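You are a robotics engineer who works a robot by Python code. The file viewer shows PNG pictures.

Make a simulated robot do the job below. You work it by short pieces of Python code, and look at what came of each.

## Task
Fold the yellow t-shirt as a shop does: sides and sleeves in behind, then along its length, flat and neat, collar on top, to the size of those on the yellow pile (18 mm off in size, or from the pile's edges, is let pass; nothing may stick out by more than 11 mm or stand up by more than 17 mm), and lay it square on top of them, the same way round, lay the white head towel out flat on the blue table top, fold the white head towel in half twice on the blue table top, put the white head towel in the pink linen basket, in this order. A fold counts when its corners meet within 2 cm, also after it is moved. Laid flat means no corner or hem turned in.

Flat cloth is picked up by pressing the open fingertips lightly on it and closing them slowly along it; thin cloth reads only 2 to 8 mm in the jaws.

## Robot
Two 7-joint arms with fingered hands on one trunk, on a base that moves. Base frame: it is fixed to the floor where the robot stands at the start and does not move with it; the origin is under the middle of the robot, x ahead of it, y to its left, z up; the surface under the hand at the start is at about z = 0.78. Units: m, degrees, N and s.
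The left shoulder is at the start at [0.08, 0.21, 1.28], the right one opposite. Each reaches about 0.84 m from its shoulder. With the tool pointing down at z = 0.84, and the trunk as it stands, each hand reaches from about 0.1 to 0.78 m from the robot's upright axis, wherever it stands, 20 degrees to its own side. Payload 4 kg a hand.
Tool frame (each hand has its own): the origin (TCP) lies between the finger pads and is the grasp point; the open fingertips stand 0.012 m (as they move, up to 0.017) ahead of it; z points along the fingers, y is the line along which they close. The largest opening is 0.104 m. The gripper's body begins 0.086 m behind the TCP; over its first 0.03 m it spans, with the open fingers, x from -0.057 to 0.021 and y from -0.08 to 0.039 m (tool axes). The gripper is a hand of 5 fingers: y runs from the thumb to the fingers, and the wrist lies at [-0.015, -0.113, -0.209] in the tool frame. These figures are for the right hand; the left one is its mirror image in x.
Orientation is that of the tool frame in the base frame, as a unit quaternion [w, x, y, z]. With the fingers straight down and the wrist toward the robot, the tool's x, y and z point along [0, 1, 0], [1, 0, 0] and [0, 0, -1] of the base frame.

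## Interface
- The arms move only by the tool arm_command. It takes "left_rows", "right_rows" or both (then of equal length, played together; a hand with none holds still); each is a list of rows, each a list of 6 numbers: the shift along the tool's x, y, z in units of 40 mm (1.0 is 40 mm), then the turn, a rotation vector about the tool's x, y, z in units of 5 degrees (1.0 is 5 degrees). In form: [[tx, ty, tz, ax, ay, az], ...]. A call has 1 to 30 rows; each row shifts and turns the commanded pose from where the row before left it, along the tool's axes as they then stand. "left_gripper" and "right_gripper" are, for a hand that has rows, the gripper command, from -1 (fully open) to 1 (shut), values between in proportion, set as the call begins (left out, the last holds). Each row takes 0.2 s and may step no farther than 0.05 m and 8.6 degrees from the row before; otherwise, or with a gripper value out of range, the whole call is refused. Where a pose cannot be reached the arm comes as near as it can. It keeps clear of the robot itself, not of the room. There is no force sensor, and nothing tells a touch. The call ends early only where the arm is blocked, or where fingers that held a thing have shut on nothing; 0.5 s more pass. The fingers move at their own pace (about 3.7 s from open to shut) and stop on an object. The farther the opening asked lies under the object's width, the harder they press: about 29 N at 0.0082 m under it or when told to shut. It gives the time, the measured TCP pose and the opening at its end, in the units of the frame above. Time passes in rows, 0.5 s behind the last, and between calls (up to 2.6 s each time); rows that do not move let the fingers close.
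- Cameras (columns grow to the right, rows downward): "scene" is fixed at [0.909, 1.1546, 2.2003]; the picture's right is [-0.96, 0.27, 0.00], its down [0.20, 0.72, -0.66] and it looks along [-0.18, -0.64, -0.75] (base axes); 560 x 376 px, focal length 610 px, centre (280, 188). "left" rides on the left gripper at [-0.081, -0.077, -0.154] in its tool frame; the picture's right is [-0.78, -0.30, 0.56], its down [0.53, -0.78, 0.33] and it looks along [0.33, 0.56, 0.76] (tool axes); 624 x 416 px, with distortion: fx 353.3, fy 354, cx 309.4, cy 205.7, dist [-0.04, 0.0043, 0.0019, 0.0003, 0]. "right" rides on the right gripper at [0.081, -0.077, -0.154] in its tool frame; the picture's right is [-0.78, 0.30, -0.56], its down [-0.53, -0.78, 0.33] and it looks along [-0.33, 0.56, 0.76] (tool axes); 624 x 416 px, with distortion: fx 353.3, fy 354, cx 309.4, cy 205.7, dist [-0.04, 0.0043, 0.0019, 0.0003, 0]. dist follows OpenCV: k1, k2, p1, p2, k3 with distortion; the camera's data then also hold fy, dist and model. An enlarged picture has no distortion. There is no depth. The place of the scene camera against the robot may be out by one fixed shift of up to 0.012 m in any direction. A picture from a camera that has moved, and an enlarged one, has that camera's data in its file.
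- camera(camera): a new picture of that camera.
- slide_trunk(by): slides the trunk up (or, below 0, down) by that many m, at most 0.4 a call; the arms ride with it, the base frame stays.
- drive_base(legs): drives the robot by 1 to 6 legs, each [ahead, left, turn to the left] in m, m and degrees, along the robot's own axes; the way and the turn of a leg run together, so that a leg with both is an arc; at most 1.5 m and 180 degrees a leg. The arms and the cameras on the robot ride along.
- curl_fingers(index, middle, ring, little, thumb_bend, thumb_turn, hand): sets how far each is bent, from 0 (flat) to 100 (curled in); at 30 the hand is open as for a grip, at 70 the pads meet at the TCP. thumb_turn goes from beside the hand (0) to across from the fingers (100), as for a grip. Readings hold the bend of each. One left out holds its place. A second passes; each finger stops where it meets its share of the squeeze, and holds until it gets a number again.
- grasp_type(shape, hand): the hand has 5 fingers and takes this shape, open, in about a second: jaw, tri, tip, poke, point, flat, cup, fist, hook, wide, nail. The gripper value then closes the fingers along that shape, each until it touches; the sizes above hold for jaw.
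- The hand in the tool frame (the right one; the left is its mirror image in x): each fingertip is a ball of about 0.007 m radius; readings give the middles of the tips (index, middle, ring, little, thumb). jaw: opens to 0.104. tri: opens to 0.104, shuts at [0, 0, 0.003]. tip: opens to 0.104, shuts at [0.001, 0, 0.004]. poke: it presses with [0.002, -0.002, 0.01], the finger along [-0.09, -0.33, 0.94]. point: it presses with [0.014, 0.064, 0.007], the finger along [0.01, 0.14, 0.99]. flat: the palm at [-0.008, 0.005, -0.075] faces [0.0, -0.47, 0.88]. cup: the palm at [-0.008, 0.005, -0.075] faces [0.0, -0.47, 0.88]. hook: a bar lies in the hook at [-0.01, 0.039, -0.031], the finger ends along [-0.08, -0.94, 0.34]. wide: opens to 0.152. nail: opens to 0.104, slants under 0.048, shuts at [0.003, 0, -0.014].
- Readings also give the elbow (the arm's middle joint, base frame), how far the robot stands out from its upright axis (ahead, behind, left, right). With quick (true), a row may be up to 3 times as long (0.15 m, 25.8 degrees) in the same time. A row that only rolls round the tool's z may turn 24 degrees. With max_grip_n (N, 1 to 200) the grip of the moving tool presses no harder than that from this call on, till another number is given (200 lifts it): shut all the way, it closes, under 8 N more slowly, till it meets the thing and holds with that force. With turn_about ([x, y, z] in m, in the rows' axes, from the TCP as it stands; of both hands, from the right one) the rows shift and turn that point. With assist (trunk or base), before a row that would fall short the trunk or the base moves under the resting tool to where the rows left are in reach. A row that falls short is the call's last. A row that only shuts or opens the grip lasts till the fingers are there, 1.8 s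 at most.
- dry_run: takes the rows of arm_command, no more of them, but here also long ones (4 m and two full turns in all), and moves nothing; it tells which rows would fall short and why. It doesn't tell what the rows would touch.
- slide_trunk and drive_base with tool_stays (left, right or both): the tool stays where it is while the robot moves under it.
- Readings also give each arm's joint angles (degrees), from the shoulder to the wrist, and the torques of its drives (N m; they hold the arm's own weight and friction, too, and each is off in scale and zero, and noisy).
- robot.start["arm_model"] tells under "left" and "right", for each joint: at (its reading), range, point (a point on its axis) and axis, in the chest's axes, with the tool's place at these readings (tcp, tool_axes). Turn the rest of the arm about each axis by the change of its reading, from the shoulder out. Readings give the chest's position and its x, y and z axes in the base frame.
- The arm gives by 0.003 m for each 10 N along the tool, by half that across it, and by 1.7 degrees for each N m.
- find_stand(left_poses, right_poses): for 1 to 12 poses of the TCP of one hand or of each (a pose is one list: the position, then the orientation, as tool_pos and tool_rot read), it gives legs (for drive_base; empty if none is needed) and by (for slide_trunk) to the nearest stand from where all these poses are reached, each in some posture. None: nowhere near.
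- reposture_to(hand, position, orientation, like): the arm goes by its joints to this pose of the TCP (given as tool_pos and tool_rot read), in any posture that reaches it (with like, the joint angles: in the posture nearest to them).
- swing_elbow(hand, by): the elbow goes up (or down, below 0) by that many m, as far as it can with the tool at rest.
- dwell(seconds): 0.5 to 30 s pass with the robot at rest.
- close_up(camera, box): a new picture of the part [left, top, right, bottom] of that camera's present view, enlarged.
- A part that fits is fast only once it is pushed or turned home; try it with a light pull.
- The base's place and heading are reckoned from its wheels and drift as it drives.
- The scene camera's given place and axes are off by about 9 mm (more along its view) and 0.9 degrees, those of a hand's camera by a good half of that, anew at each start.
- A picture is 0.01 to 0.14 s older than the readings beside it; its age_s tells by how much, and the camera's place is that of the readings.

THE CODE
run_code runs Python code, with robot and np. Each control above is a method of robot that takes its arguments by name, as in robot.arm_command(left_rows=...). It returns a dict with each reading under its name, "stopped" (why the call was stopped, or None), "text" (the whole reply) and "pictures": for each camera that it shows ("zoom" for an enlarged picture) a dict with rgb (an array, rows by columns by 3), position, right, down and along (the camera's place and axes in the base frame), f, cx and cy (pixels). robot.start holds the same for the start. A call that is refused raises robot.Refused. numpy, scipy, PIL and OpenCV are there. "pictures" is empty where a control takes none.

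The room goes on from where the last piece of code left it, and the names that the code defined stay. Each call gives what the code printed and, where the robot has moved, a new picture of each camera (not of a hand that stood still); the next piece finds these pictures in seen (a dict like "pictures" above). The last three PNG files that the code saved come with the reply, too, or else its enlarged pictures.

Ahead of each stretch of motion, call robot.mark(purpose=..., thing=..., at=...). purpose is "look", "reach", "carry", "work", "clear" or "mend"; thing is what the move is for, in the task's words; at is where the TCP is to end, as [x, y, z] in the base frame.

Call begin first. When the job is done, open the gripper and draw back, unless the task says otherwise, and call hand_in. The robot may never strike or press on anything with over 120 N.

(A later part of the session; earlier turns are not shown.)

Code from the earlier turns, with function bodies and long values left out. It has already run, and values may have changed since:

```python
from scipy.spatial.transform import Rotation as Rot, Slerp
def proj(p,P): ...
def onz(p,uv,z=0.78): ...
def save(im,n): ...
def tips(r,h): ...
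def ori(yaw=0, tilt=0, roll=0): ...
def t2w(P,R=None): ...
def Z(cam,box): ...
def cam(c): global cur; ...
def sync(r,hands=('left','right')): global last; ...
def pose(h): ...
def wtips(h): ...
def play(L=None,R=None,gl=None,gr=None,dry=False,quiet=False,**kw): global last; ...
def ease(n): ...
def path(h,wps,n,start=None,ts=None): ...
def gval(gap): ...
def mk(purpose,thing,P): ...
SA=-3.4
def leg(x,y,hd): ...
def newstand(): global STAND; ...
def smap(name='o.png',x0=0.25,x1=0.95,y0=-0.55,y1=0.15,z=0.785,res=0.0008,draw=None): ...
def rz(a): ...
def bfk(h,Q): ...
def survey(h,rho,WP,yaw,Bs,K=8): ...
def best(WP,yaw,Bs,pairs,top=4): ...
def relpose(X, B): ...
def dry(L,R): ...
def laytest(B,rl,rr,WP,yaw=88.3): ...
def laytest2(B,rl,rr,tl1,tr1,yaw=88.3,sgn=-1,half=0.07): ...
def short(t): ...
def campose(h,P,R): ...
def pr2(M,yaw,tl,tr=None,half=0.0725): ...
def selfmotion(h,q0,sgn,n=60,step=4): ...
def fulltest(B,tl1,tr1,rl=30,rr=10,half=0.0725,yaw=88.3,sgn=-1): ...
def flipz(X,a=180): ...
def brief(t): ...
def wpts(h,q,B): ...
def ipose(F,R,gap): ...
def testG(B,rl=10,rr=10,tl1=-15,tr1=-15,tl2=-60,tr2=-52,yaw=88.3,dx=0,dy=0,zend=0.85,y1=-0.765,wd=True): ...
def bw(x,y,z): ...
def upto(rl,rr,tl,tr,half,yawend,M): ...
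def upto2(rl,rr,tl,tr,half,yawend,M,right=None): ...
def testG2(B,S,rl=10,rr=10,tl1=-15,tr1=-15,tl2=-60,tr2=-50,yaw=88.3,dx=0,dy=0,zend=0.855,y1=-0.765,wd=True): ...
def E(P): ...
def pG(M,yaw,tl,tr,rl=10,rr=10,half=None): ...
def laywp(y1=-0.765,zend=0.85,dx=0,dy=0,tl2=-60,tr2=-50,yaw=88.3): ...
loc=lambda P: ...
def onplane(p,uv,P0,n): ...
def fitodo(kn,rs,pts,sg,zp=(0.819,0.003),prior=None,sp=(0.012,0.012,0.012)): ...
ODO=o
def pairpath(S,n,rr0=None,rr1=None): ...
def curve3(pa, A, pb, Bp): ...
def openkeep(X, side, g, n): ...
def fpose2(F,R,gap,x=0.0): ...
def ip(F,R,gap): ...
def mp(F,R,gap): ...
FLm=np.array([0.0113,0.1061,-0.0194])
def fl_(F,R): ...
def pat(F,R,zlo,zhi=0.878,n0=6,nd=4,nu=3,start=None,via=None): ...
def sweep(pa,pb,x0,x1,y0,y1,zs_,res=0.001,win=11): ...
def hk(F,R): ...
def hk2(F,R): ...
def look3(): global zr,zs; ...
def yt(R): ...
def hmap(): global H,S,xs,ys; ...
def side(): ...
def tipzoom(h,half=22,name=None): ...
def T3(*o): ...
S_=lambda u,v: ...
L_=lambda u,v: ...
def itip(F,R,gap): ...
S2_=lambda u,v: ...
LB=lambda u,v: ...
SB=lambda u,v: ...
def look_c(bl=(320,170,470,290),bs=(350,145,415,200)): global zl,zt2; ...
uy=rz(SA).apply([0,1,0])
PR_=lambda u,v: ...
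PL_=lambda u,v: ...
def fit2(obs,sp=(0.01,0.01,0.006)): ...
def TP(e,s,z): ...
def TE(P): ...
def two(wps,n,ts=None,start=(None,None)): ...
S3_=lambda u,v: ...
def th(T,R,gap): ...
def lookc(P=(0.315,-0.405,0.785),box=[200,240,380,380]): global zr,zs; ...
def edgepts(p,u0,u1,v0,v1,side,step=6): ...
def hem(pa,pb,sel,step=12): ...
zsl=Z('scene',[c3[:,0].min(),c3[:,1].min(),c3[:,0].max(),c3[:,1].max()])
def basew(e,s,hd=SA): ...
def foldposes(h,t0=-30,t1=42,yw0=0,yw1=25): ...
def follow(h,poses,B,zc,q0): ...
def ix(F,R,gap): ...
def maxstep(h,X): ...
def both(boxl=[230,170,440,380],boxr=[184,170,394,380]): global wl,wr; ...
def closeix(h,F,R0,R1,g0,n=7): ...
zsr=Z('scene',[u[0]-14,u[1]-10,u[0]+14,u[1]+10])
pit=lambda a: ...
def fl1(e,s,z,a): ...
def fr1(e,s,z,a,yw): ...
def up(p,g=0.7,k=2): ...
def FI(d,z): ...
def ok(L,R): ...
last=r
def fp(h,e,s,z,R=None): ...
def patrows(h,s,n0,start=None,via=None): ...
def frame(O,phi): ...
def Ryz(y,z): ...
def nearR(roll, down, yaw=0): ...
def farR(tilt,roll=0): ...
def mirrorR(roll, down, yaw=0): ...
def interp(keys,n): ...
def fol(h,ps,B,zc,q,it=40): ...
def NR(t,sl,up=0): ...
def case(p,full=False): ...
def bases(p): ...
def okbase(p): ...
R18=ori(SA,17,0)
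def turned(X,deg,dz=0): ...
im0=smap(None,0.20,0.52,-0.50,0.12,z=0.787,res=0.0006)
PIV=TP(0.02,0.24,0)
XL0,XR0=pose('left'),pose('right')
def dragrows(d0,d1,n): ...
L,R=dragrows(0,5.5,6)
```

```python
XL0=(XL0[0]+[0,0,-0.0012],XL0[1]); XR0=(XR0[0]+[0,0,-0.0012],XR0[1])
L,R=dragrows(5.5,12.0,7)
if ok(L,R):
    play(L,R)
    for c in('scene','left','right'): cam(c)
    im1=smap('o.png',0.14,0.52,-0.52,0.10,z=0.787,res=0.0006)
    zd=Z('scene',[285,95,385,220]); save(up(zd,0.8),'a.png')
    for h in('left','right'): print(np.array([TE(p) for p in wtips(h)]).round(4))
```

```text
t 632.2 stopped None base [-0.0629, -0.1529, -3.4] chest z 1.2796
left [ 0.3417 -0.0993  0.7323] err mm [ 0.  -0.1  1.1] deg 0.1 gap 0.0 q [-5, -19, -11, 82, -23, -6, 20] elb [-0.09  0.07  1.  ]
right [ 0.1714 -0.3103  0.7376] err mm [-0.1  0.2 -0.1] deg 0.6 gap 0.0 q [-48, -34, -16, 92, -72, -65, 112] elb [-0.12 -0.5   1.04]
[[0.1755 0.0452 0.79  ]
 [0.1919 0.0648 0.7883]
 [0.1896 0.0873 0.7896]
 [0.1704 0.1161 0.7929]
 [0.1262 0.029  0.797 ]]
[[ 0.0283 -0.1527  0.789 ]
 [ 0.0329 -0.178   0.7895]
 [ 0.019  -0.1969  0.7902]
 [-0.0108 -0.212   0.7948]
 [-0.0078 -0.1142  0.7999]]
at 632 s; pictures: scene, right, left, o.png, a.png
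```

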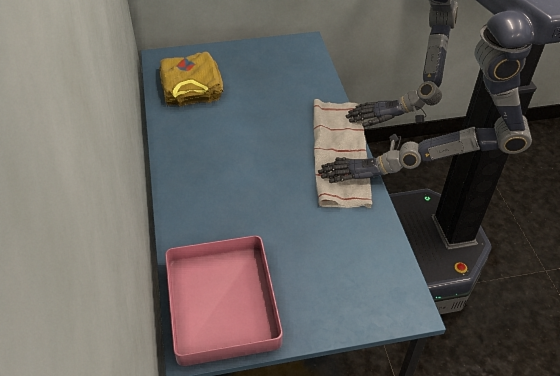

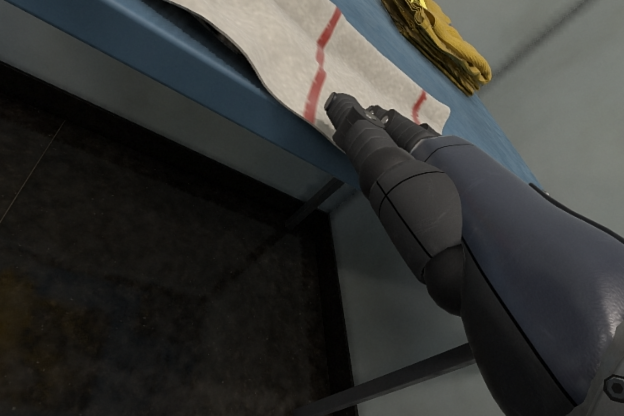

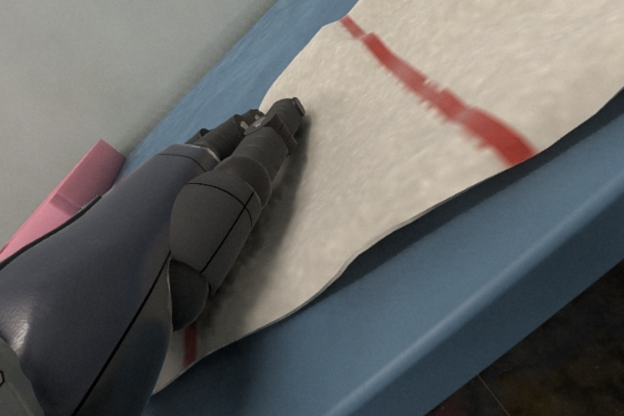

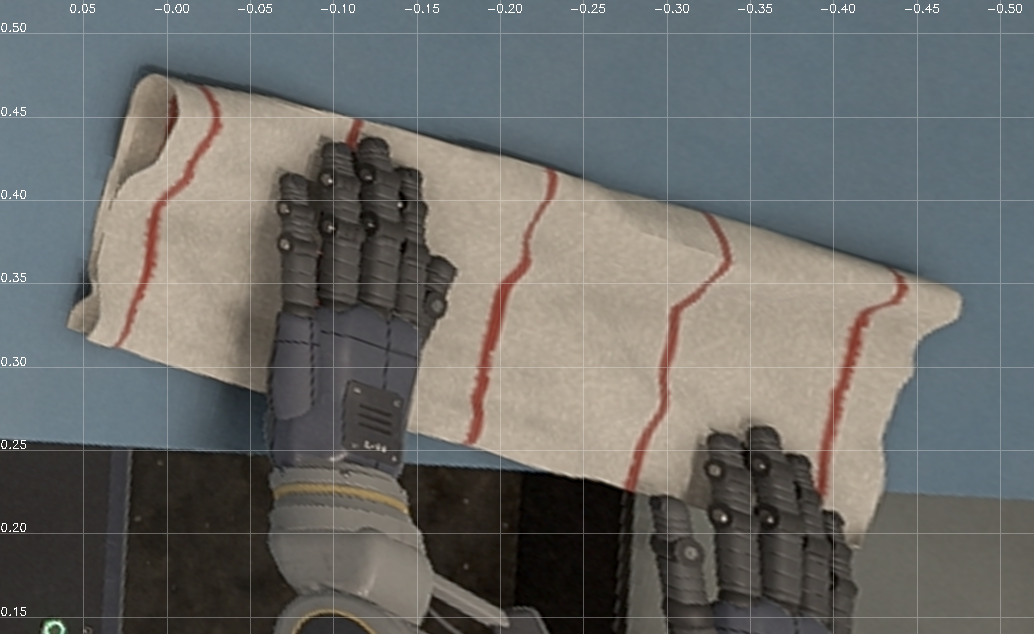

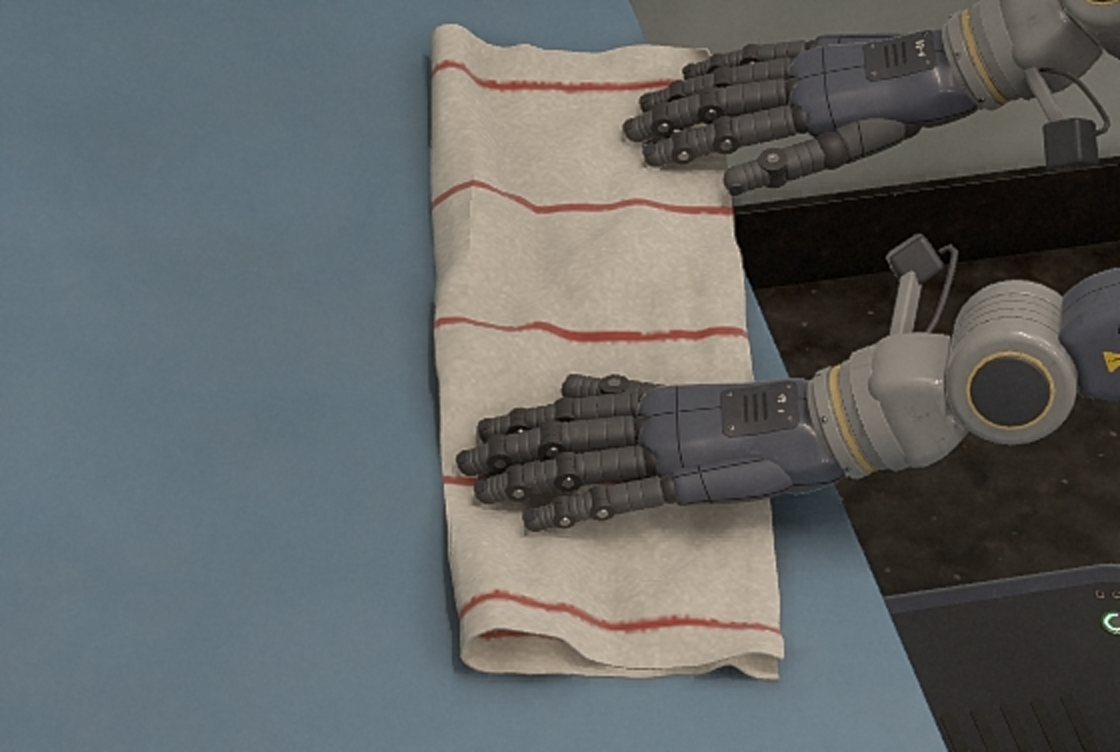

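```python
SP,Bz=frame(TP(-0.042,-0.232,0),13.5)
B0=(-0.035,-0.125,-48.0)
def curbase():
    b=last['robot x, y, heading']; P=t2w(np.array([b[0],b[1],0.])); return (P[0],P[1],b[2]+np.degrees(ODO[2]))
def pre(X,Bn,Bc=None):
    Bc=Bc or curbase(); Q=rz(Bc[2]-Bn[2]); return (np.array([Bc[0],Bc[1],0])+Q.apply(X[0]-np.array([Bn[0],Bn[1],0])),Q*X[1])
XL=pre((SP(-0.015,0.15,0.905),farR(-28,-5)),B0); XR=pre((SP(-0.04,-0.04,0.92),NR(-50,47,10)),B0)
print(XL[0],yt(XL[1]),XR[0],yt(XR[1]))
PL,RL=pose('left'); PR,RR=pose('right')
L=path('left',[(PL+[0,0,0.035],RL),XL],20,ts=[0,0.14,1]); R=path('right',[(PR+[0,0,0.04],RR),(0.5*(PR+XR[0])+[0,0,0.035],Slerp([0,1],Rot.concatenate([RR,XR[1]]))(0.5)),XR],20,ts=[0,0.14,0.52,1])
for h,X in(('left',L),('right',R)):
    t=FLm*np.array([1 if h=='left' else -1,1,1]); print([round((P+Q.apply(t))[2],3) for P,Q in X])
HS=np.array([[0.081,-0.077,-0.154,0.03],[-0.018,-0.02,-0.10,0.045],[-0.02,0.025,-0.05,0.032],[-0.015,-0.113,-0.209,0.055],[-0.015,-0.075,-0.15,0.04],[0,0,-0.015,0.02]])
def hgap(XL,XR):
    a=XL[0]+XL[1].apply(HS[:,:3]*[-1,1,1]); b=XR[0]+XR[1].apply(HS[:,:3])
    return (np.linalg.norm(a[:,None]-b[None],axis=2)-HS[:,3][:,None]-HS[:,3][None]).min()
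print([round(hgap(a,b),3) for a,b in zip(L,R)])
print(ok(L,R))
```

```text
[ 0.42565874 -0.14638552  0.905     ] (np.float64(-62.3), np.float64(-28.0), array([-0., -5., -0.])) [ 0.26914301 -0.25696502  0.92      ] (np.float64(-73.9), np.float64(-49.0), array([ 0. , 31.7,  0. ]))
[np.float64(0.793), np.float64(0.801), np.float64(0.811), np.float64(0.822), np.float64(0.828), np.float64(0.834), np.float64(0.84), np.float64(0.846), np.float64(0.852), np.float64(0.857), np.float64(0.861), np.float64(0.864), np.float64(0.867), np.float64(0.869), np.float64(0.871), np.float64(0.872), np.float64(0.872), np.float64(0.872), np.float64(0.872), np.float64(0.871)]
[np.float64(0.794), np.float64(0.803), np.float64(0.814), np.float64(0.827), np.float64(0.834), np.float64(0.841), np.float64(0.847), np.float64(0.852), np.float64(0.854), np.float64(0.855), np.float64(0.855), np.float64(0.855), np.float64(0.855), np.float64(0.854), np.float64(0.853), np.float64(0.852), np.float64(0.851), np.float64(0.849), np.float64(0.848), np.float64(0.847)]
[np.float64(0.068), np.float64(0.068), np.float64(0.068), np.float64(0.069), np.float64(0.067), np.float64(0.064), np.float64(0.062), np.float64(0.062), np.float64(0.065), np.float64(0.07), np.float64(0.076), np.float64(0.081), np.float64(0.086), np.float64(0.092), np.float64(0.097), np.float64(0.102), np.float64(0.107), np.float64(0.111), np.float64(0.115), np.float64(0.118)]
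True
at 632 s; pictures: scene
```

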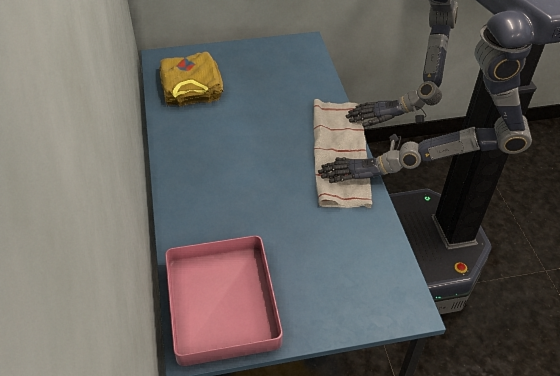

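```python
mk('reach','white head towel: right end, for the second fold',SP(0.015,0.15,0.80))
play(L,R)
r=robot.grasp_type(shape='tip',hand='left'); last=r
r=robot.grasp_type(shape='tip',hand='right'); last=r
for c in('scene','left','right'): cam(c)
im1=smap('o.png',0.14,0.52,-0.52,0.10,z=0.787,res=0.0006)
print(leg(*B0))
```

```text
t 636.8 stopped None base [-0.0629, -0.1529, -3.4] chest z 1.2788
left [ 0.4259 -0.1466  0.9054] err mm [ 0.2 -0.3  0.4] deg 0.2 gap 0.0 q [-27, 40, 14, 67, 0, -103, -40] elb [ 0.18 -0.04  1.04]
right [ 0.2689 -0.2575  0.9193] err mm [-0.3 -0.5 -0.7] deg 0.3 gap 0.0 q [-18, -19, 2, 128, 9, -84, 109] elb [-0.11 -0.4   1.  ]
[0.007984605088254475, 0.043258773455798344, -44.64562705497379]
at 639 s; pictures: scene, right, left, o.png
```

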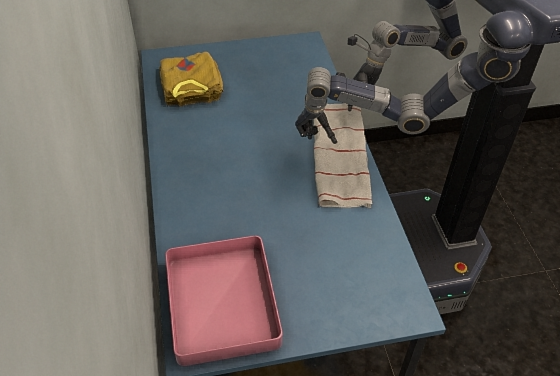

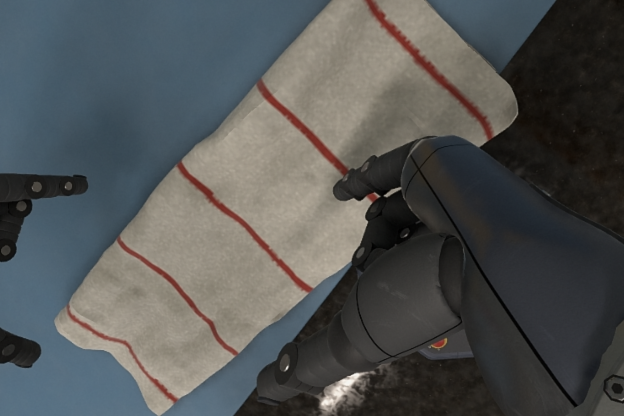

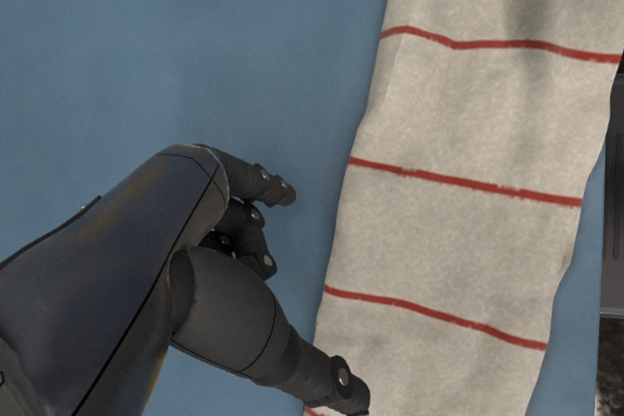

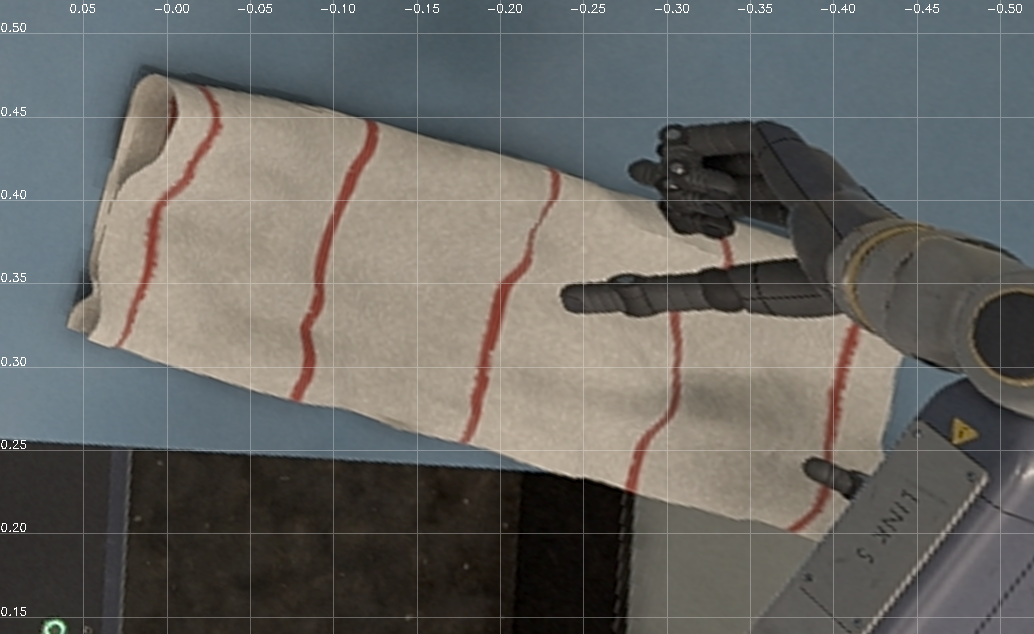

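```python
ra=Z('right',[30,270,240,416]); rb=Z('right',[400,30,560,150])
sa=Z('scene',[312,185,380,215])
save(up(ra,0.8),'a.png'); save(up(rb,0.8),'b.png'); save(up(sa,0.8),'c.png')
```

```text
at 639 s; pictures: a.png, b.png, c.png
```

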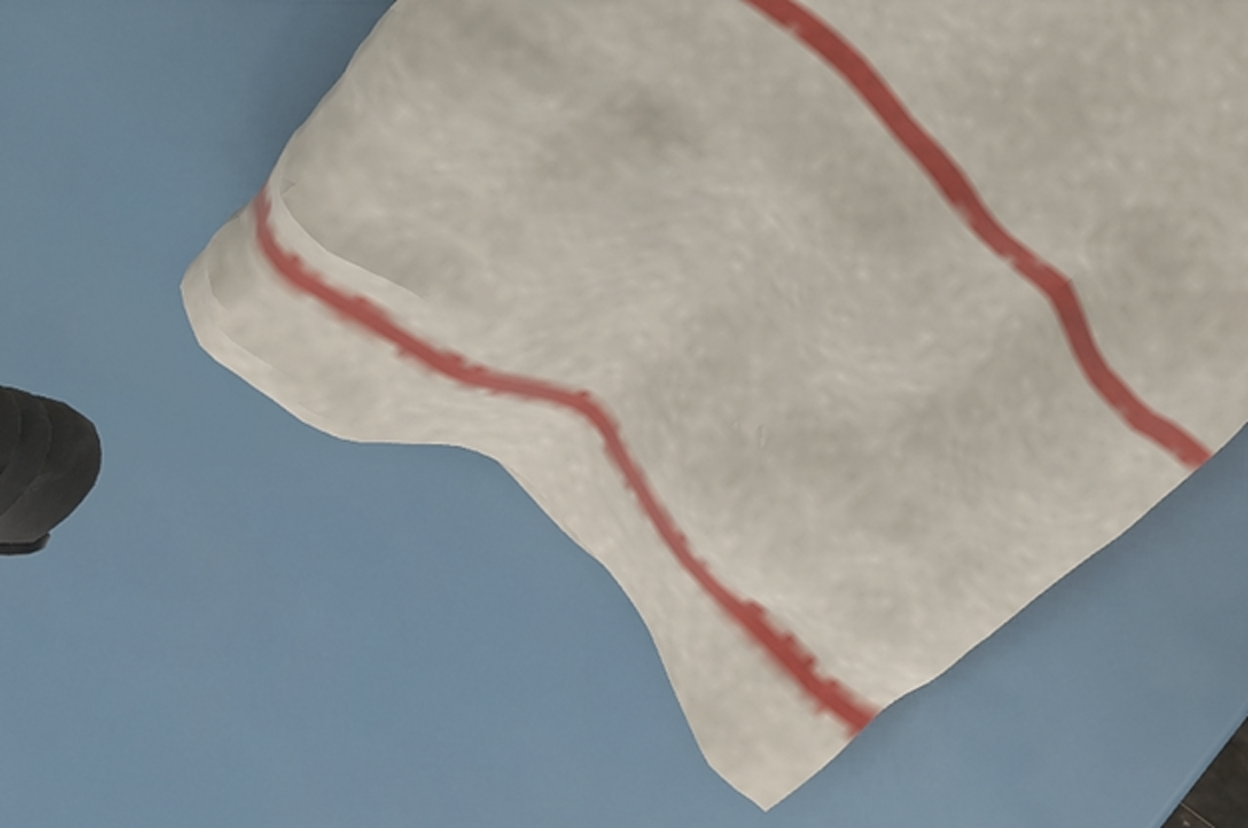

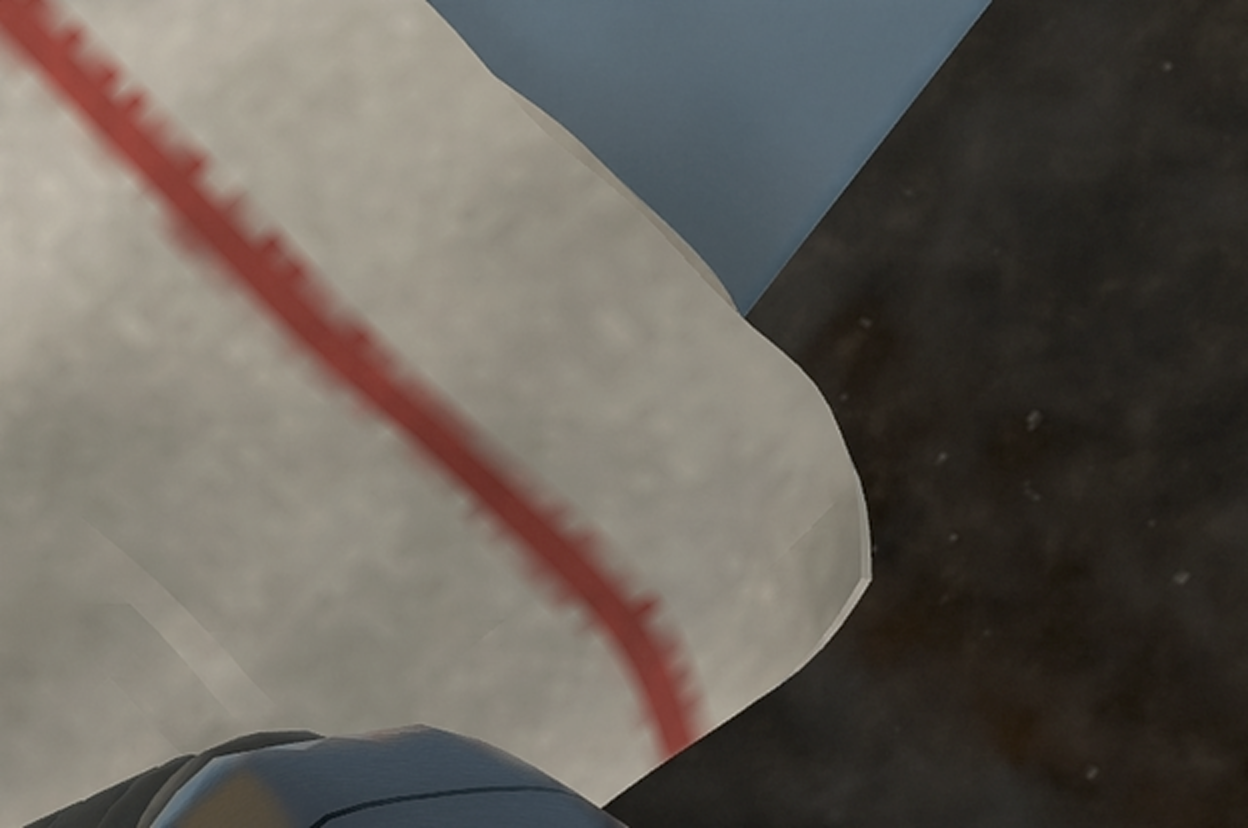

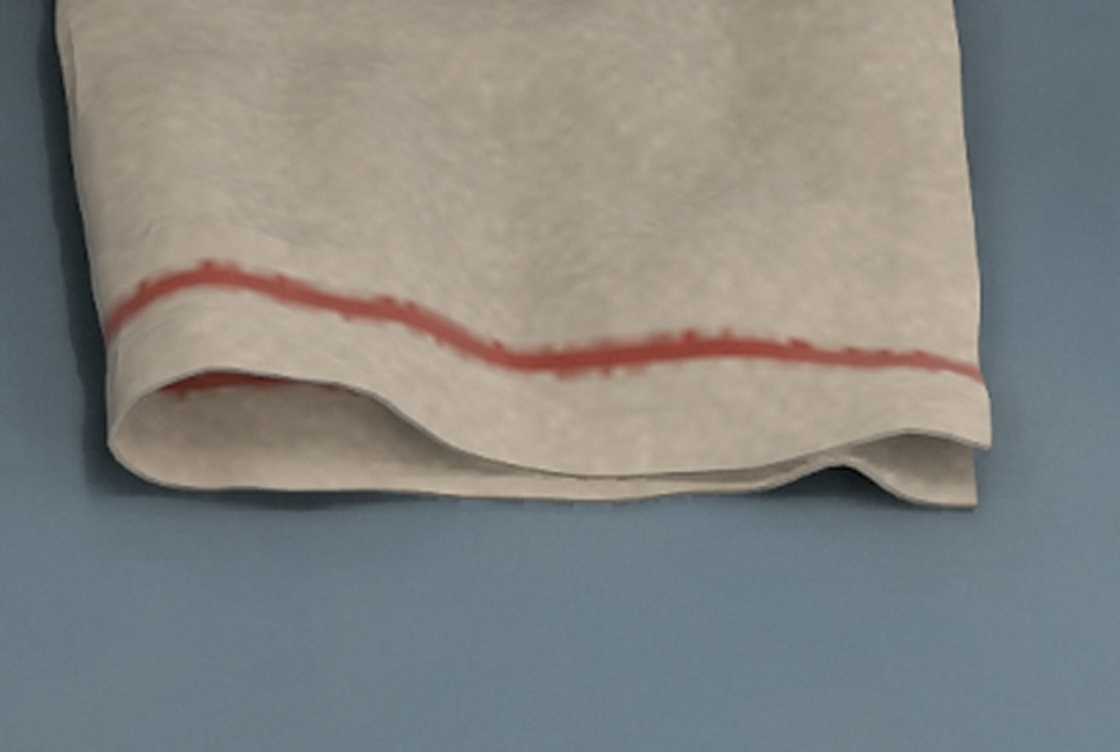

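```python
LT=T3((ra,(383,405)),(sa,(495,223))); print('L top corner',LT,TE(LT[0]).round(4))
LB=onz(sa,(488,253),0.783); print('L bottom',LB.round(4),TE(LB).round(4))
LF=onz(sa,(54,222),0.794); print('L fold end',LF.round(4),TE(LF).round(4))
print('L stripe',T3((ra,(432,362)),(sa,(492,187))))
print('R tip',[TE(onz(rb,(435,290),z)).round(4) for z in(0.795,0.802)],'R stripe',TE(onz(rb,(342,376),0.788)).round(4),'edge',TE(onz(rb,(373,157),0.779)).round(4))
mk('reach','white head towel: right end, for the second fold',SP(0.015,0.15,0.80))
r=robot.drive_base(legs=[leg(*B0)]); print(r['stopped'],r['robot x, y, heading']); sync(r); newstand()
for c in('scene','left','right'): cam(c)
rawl,iml=tipzoom('left'); rawr,imr=tipzoom('right'); save(np.hstack([iml,imr]),'b.png')
```

```text
L top corner (array([0.3211, 0.0565, 0.7977]), array([0.5, 0.5])) [0.0709 0.2311 0.7977]
L bottom [0.3222 0.0583 0.783 ] [0.0719 0.233  0.783 ]
L fold end [0.4776 0.0127 0.794 ] [0.2298 0.1967 0.794 ]
L stripe (array([0.313 , 0.0329, 0.7894]), array([0.9, 0.9]))
R tip [array([-0.0249, -0.2311,  0.795 ]), array([-0.0231, -0.2296,  0.802 ])] R stripe [-0.0228 -0.2063  0.788 ] edge [ 0.0019 -0.2507  0.779 ]
None [-0.0375, -0.1206, -46.2]
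left [[310.0, 249.0], [291.0, 153.0], [251.0, 140.0], [222.0, 123.0], [329.0, 298.0]] rad 16.4
right [[202.0, 271.0], [303.0, 160.0], [347.0, 168.0], [378.0, 171.0], [209.0, 207.0]] rad 16.2
at 642 s; pictures: scene, right, left, b.png
```

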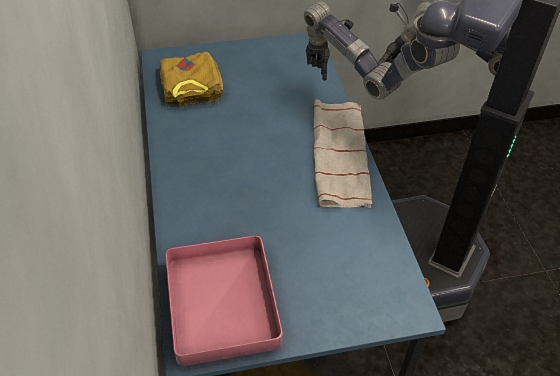

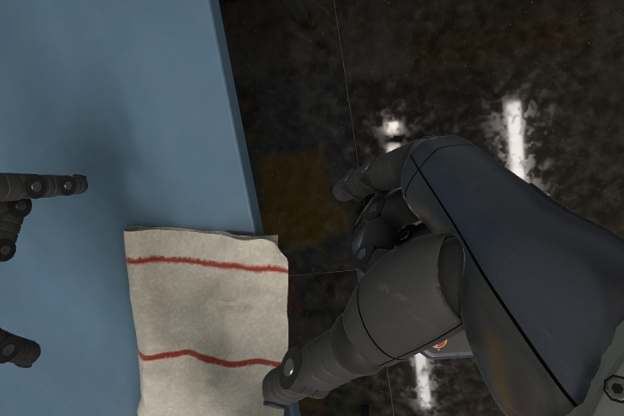

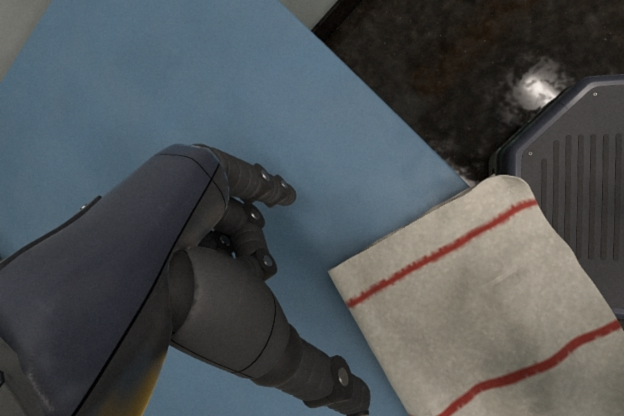

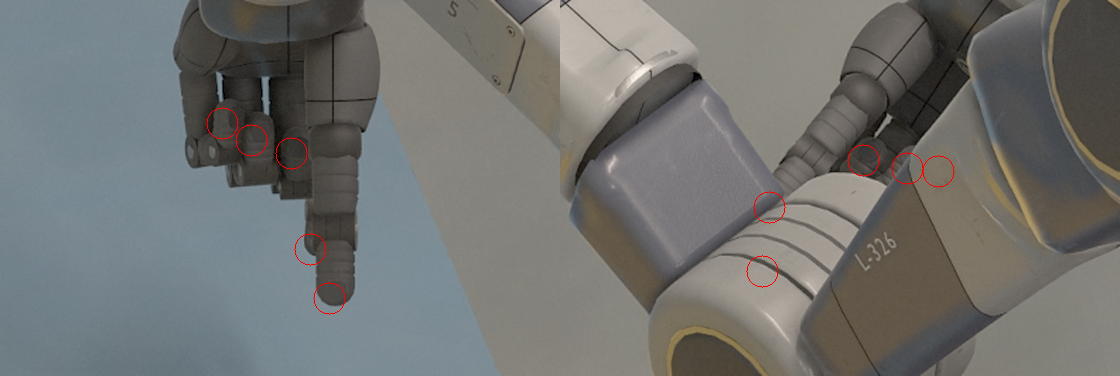

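```python
T=tips(last,'left'); fit2([(T[4],rawl,(335,287)),(T[0],rawl,(321,238))])
la=Z('left',[310,160,560,320]); ra=Z('right',[110,200,310,300])
sa=Z('scene',[305,92,372,122])
save(up(la,0.8),'a.png'); save(up(ra,0.8),'b.png'); save(up(sa,0.8),'c.png')
```

```text
[ 0.8  0.  -0.8  0.1 -0.4 -0.5 -0.6] [ -1.3 -11.5  -2.7]
at 644 s; pictures: a.png, b.png, c.png
```

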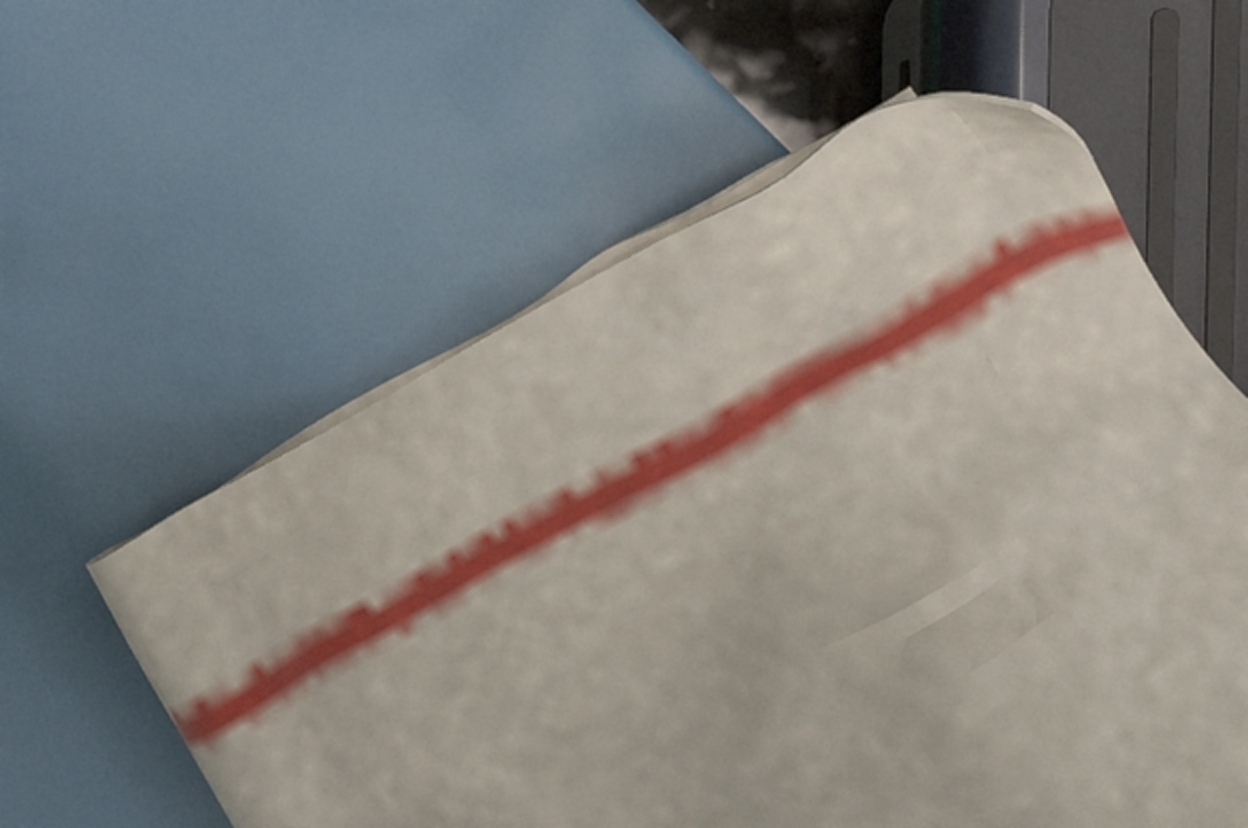

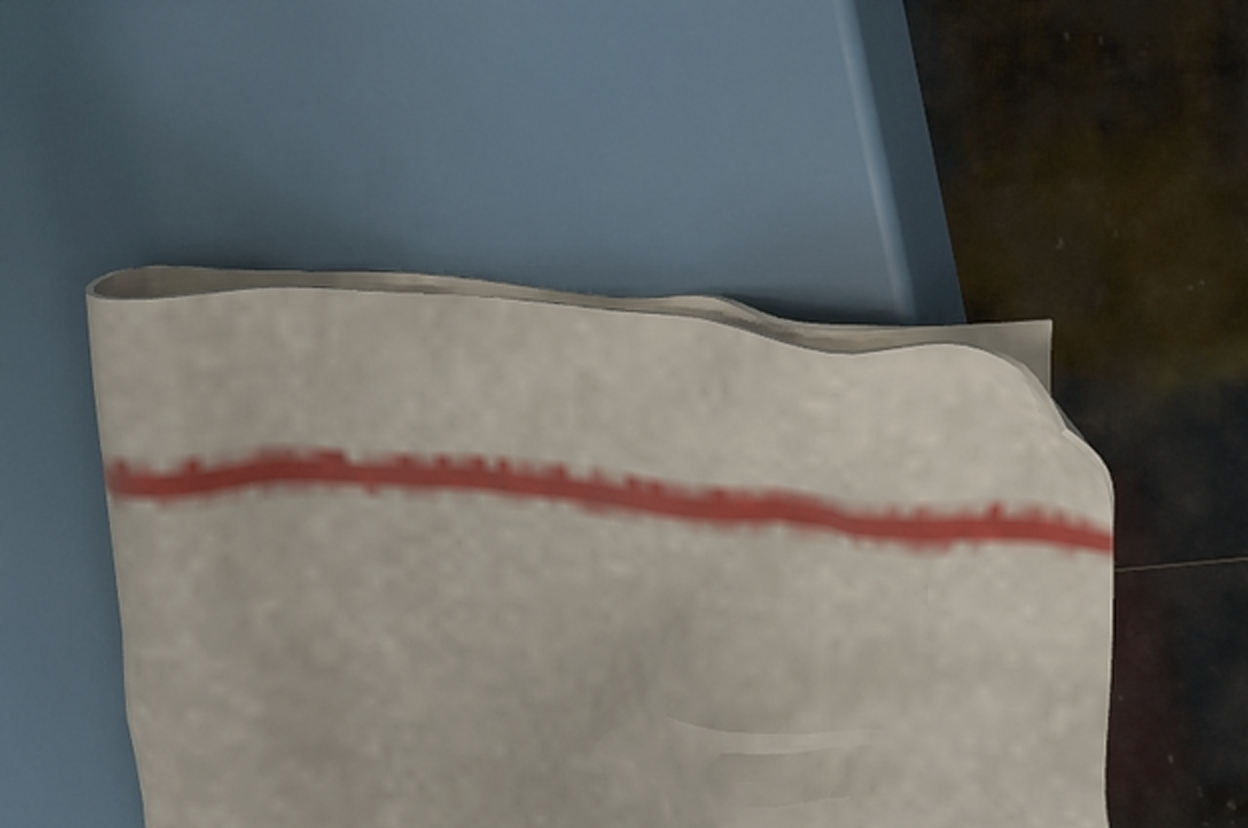

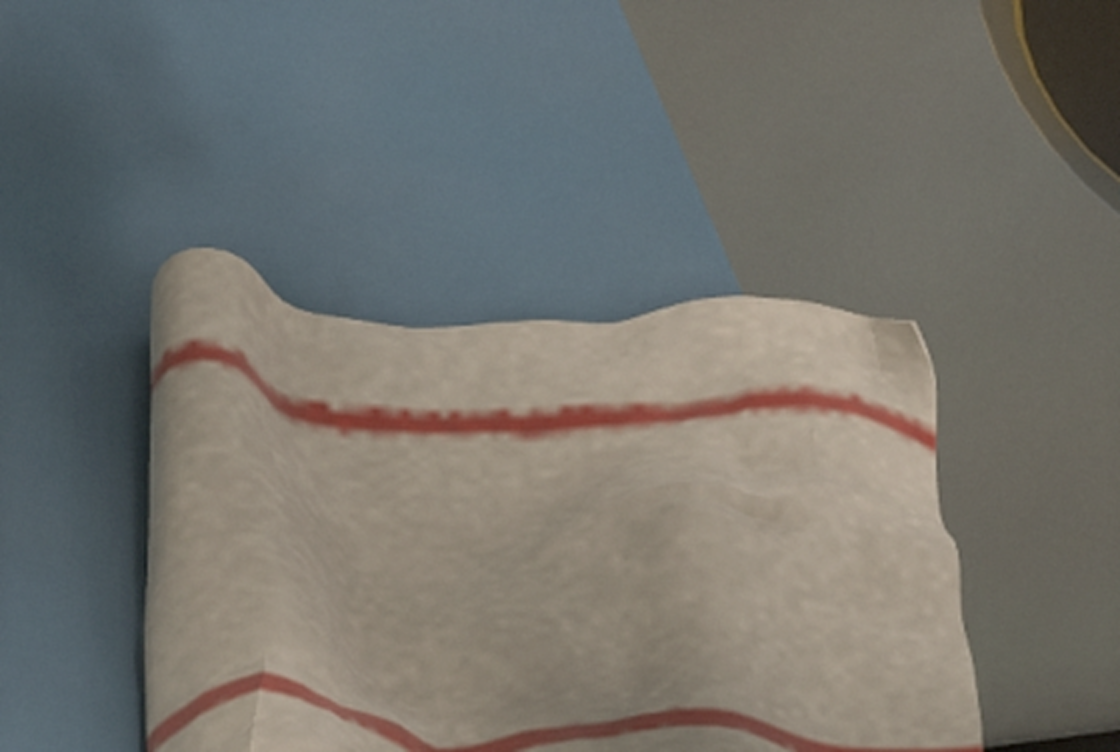

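```python
def show(nm,*o):
    X=T3(*o); print(nm,X[0],X[1],TE(X[0]).round(4)); return X[0]
RB=show('R bottom',(la,(456,43.5)),(ra,(526,160)))
RT=show('R top tip',(la,(517,55)),(ra,(532,216)),(sa,(457,160)))
RS=show('R stripe',(la,(562,112)),(ra,(556,272)),(sa,(468,221)))
print('top hem profile')
for P,e_ in curve3(sa,[(78,140),(88,128),(103,124),(120,129),(135,144),(155,156),(200,163),(300,161),(370,148),(420,154)],ra,[(44,146),(52,149),(90,148),(140,143),(220,147),(350,160),(420,177),(480,172),(510,182),(532,216)]): print(P,e_,TE(P).round(4))
print('bottom hem',[TE(onz(ra,(u/2,v/2),0.783)).round(4) for u,v in[(150,266),(250,269),(400,272),(600,296)]])
print('edge',TE(onz(la,(395,76),0.779)).round(4),TE(onz(la,(320,2),0.779)).round(4))
```

```text
R bottom [ 0.199  -0.4166  0.7781] [0.5 0.5] [-0.0229 -0.2484  0.7781]
R top tip [ 0.1949 -0.4038  0.7951] [1.6 0.5 1.1] [-0.0277 -0.2359  0.7951]
R stripe [ 0.1966 -0.3802  0.7811] [2.  0.7 1.4] [-0.0274 -0.2122  0.7811]
top hem profile
[ 0.3505 -0.4533  0.7973] 0.0 [ 0.1305 -0.276   0.7973]
[ 0.3461 -0.454   0.8024] 0.0 [ 0.1262 -0.277   0.8024]
[ 0.3398 -0.4528  0.8042] 0.0 [ 0.1198 -0.2762  0.8042]
[ 0.3326 -0.451   0.8015] 0.0 [ 0.1125 -0.2748  0.8015]
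[ 0.3262 -0.4487  0.7938] 0.0 [ 0.106  -0.2729  0.7938]
[ 0.3178 -0.4458  0.7879] 0.0001 [ 0.0974 -0.2705  0.7879]
[ 0.299  -0.4405  0.7844] 0.0001 [ 0.0784 -0.2663  0.7844]
[ 0.257  -0.4296  0.7855] 0.0003 [ 0.0358 -0.2579  0.7855]
[ 0.2289 -0.4216  0.7936] 0.0 [ 0.0073 -0.2516  0.7936]
[ 0.2074 -0.417   0.7896] 0.0001 [-0.0145 -0.2483  0.7896]
bottom hem [array([ 0.1307, -0.2768,  0.783 ]), array([ 0.1121, -0.2741,  0.783 ]), array([ 0.0847, -0.2704,  0.783 ]), array([ 0.0502, -0.2624,  0.783 ])]
edge [-0.0029 -0.2526  0.779 ] [-0.0029 -0.2864  0.779 ]
at 644 s; pictures: none, as the robot has not moved
```

```python
SP,Bz=frame(RB,11.2)
def SE(P):
    d=Bz.inv().apply(np.array(P)-SP(0,0,0)); return np.array([d[1],d[0],P[2]])
print(SE(RT).round(4),SE(RS).round(4),SE(LB).round(4),SE(LT[0]).round(4),SE(LF).round(4),SE(TP(0.121,-0.276,0.795)).round(4))
RLg=farR(-48,-5); RRg=NR(-68,47,8); GL=0.036; GR=0.05
print(RRg.apply([0,0,1]).round(2),(Bz.inv()*RRg).apply([[0,0,1],[0,1,0]]).round(2))
L=path('left',[ix(SP(-0.03,0.147,0.83),farR(-42,-5),GL),ix(SP(-0.02,0.147,0.797),RLg,GL)],14,ts=[0,0.62,1])
R=path('right',[ix(SP(-0.025,-0.04,0.80),NR(-62,47,8),GR),ix(SP(-0.005,-0.018,0.760),RRg,GR)],14,ts=[0,0.62,1])
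print([round(hgap(a,b),3) for a,b in zip(L,R)][::3])
if ok(L,R):
    mk('reach','white head towel: right end, for the second fold',L[-1][0])
    play(L,R,gl=gval(GL),gr=gval(GR))
    for c in('scene','left','right'): cam(c)
    both()
    for h in('left','right'): print(np.array([SE(p) for p in wtips(h)]).round(4))
```

```text
[ 0.0114 -0.0072  0.7951] [ 0.0346 -0.0115  0.7811] [ 0.4906 -0.0005  0.783 ] [ 0.4886 -0.0011  0.7977] [0.4857 0.1614 0.794 ] [0.0009 0.1465 0.795 ]
[ 0.83  0.44 -0.35] [[ 0.69  0.63 -0.35]
 [-0.13 -0.37 -0.92]]
[np.float64(0.118), np.float64(0.117), np.float64(0.113), np.float64(0.104), np.float64(0.094)]
t 649.4 stopped None base [-0.0375, -0.1206, -46.2] chest z 1.2788
left [ 0.3405 -0.4595  0.8183] err mm [ 0.4 -0.2 -0.2] deg 0.3 gap 0.0349 q [-25, 55, 8, 22, -10, -88, -32] elb [ 0.24 -0.26  1.09]
right [ 0.1842 -0.4082  0.7909] err mm [-0.1 -0.4 -0.3] deg 0.2 gap 0.0491 q [-14, -15, 2, 96, 29, -61, 102] elb [-0.22 -0.27  1.  ]
[[-0.0187  0.1477  0.7965]
 [-0.0378  0.1607  0.8529]
 [-0.0401  0.1771  0.8584]
 [-0.0432  0.1897  0.8625]
 [ 0.0137  0.1469  0.8358]]
[[-0.0044 -0.0172  0.76  ]
 [-0.0174 -0.0549  0.8093]
 [-0.0105 -0.0715  0.8119]
 [-0.0067 -0.0835  0.8142]
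 [ 0.0189 -0.0102  0.82  ]]
at 649 s; pictures: scene, right, left, b.png, a.png
```

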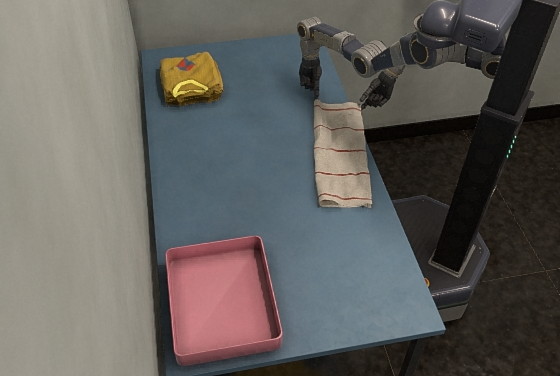

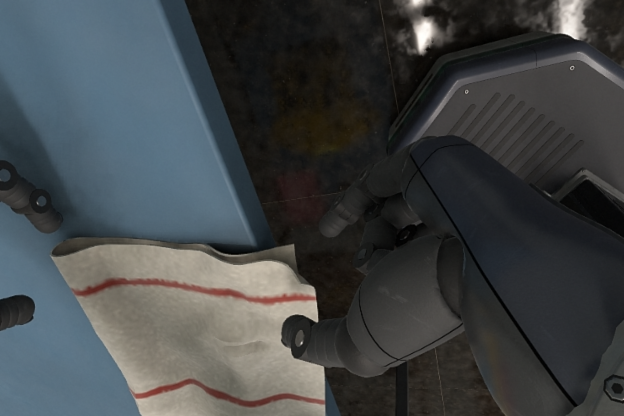

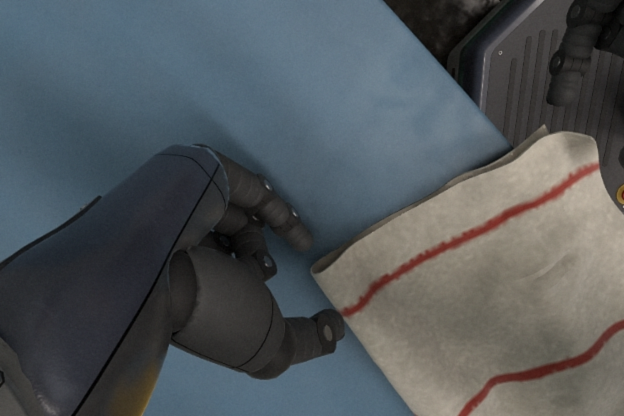

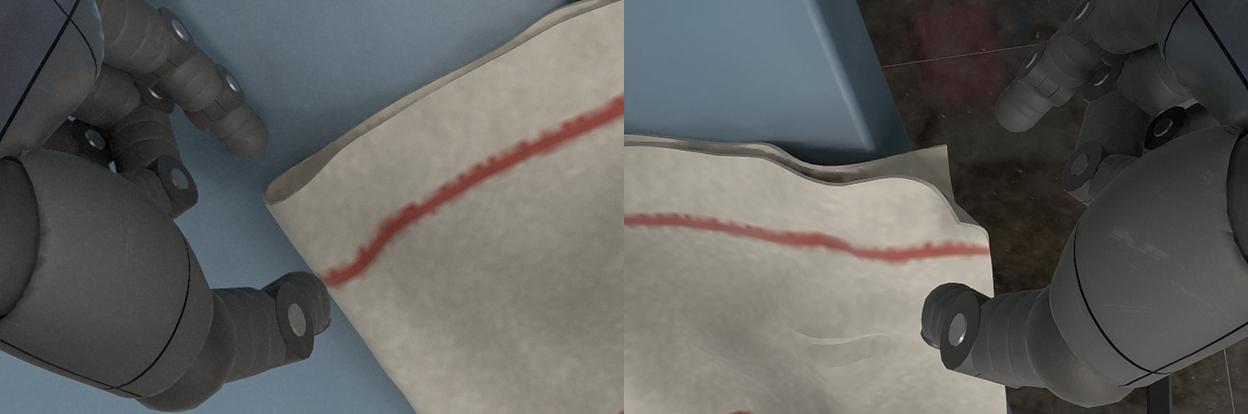

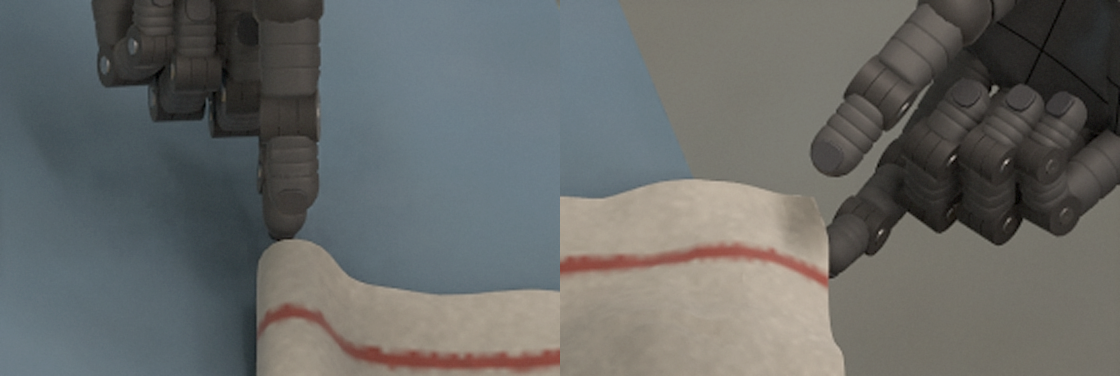

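```python
ra=Z('right',[10,190,160,300]); la=Z('left',[275,215,380,300])
T=wtips('left'); print('left index in right cam',proj(ra,T[0])*2,'thumb',proj(ra,T[4])*2,' in left cam',proj(la,T[0])*2,'scene',proj(zsl,T[0]),proj(zsl,T[4]))
T=wtips('right'); print('right index scene',proj(zsr,T[0])+[560,0],proj(zsr,T[4])+[560,0])
save(up(ra,0.7),'a.png'); save(up(la,0.7),'b.png')
```

```text
left index in right cam [357.87195276 250.73968814] thumb [111.75343174 900.76192611]  in left cam [377.16878755 265.18108064] scene [284.36185192 218.4170916 ] [297.68571598 185.48303781]
right index scene [832.00094393 248.49655869] [836.86366675 146.59073427]
at 649 s; pictures: a.png, b.png
```

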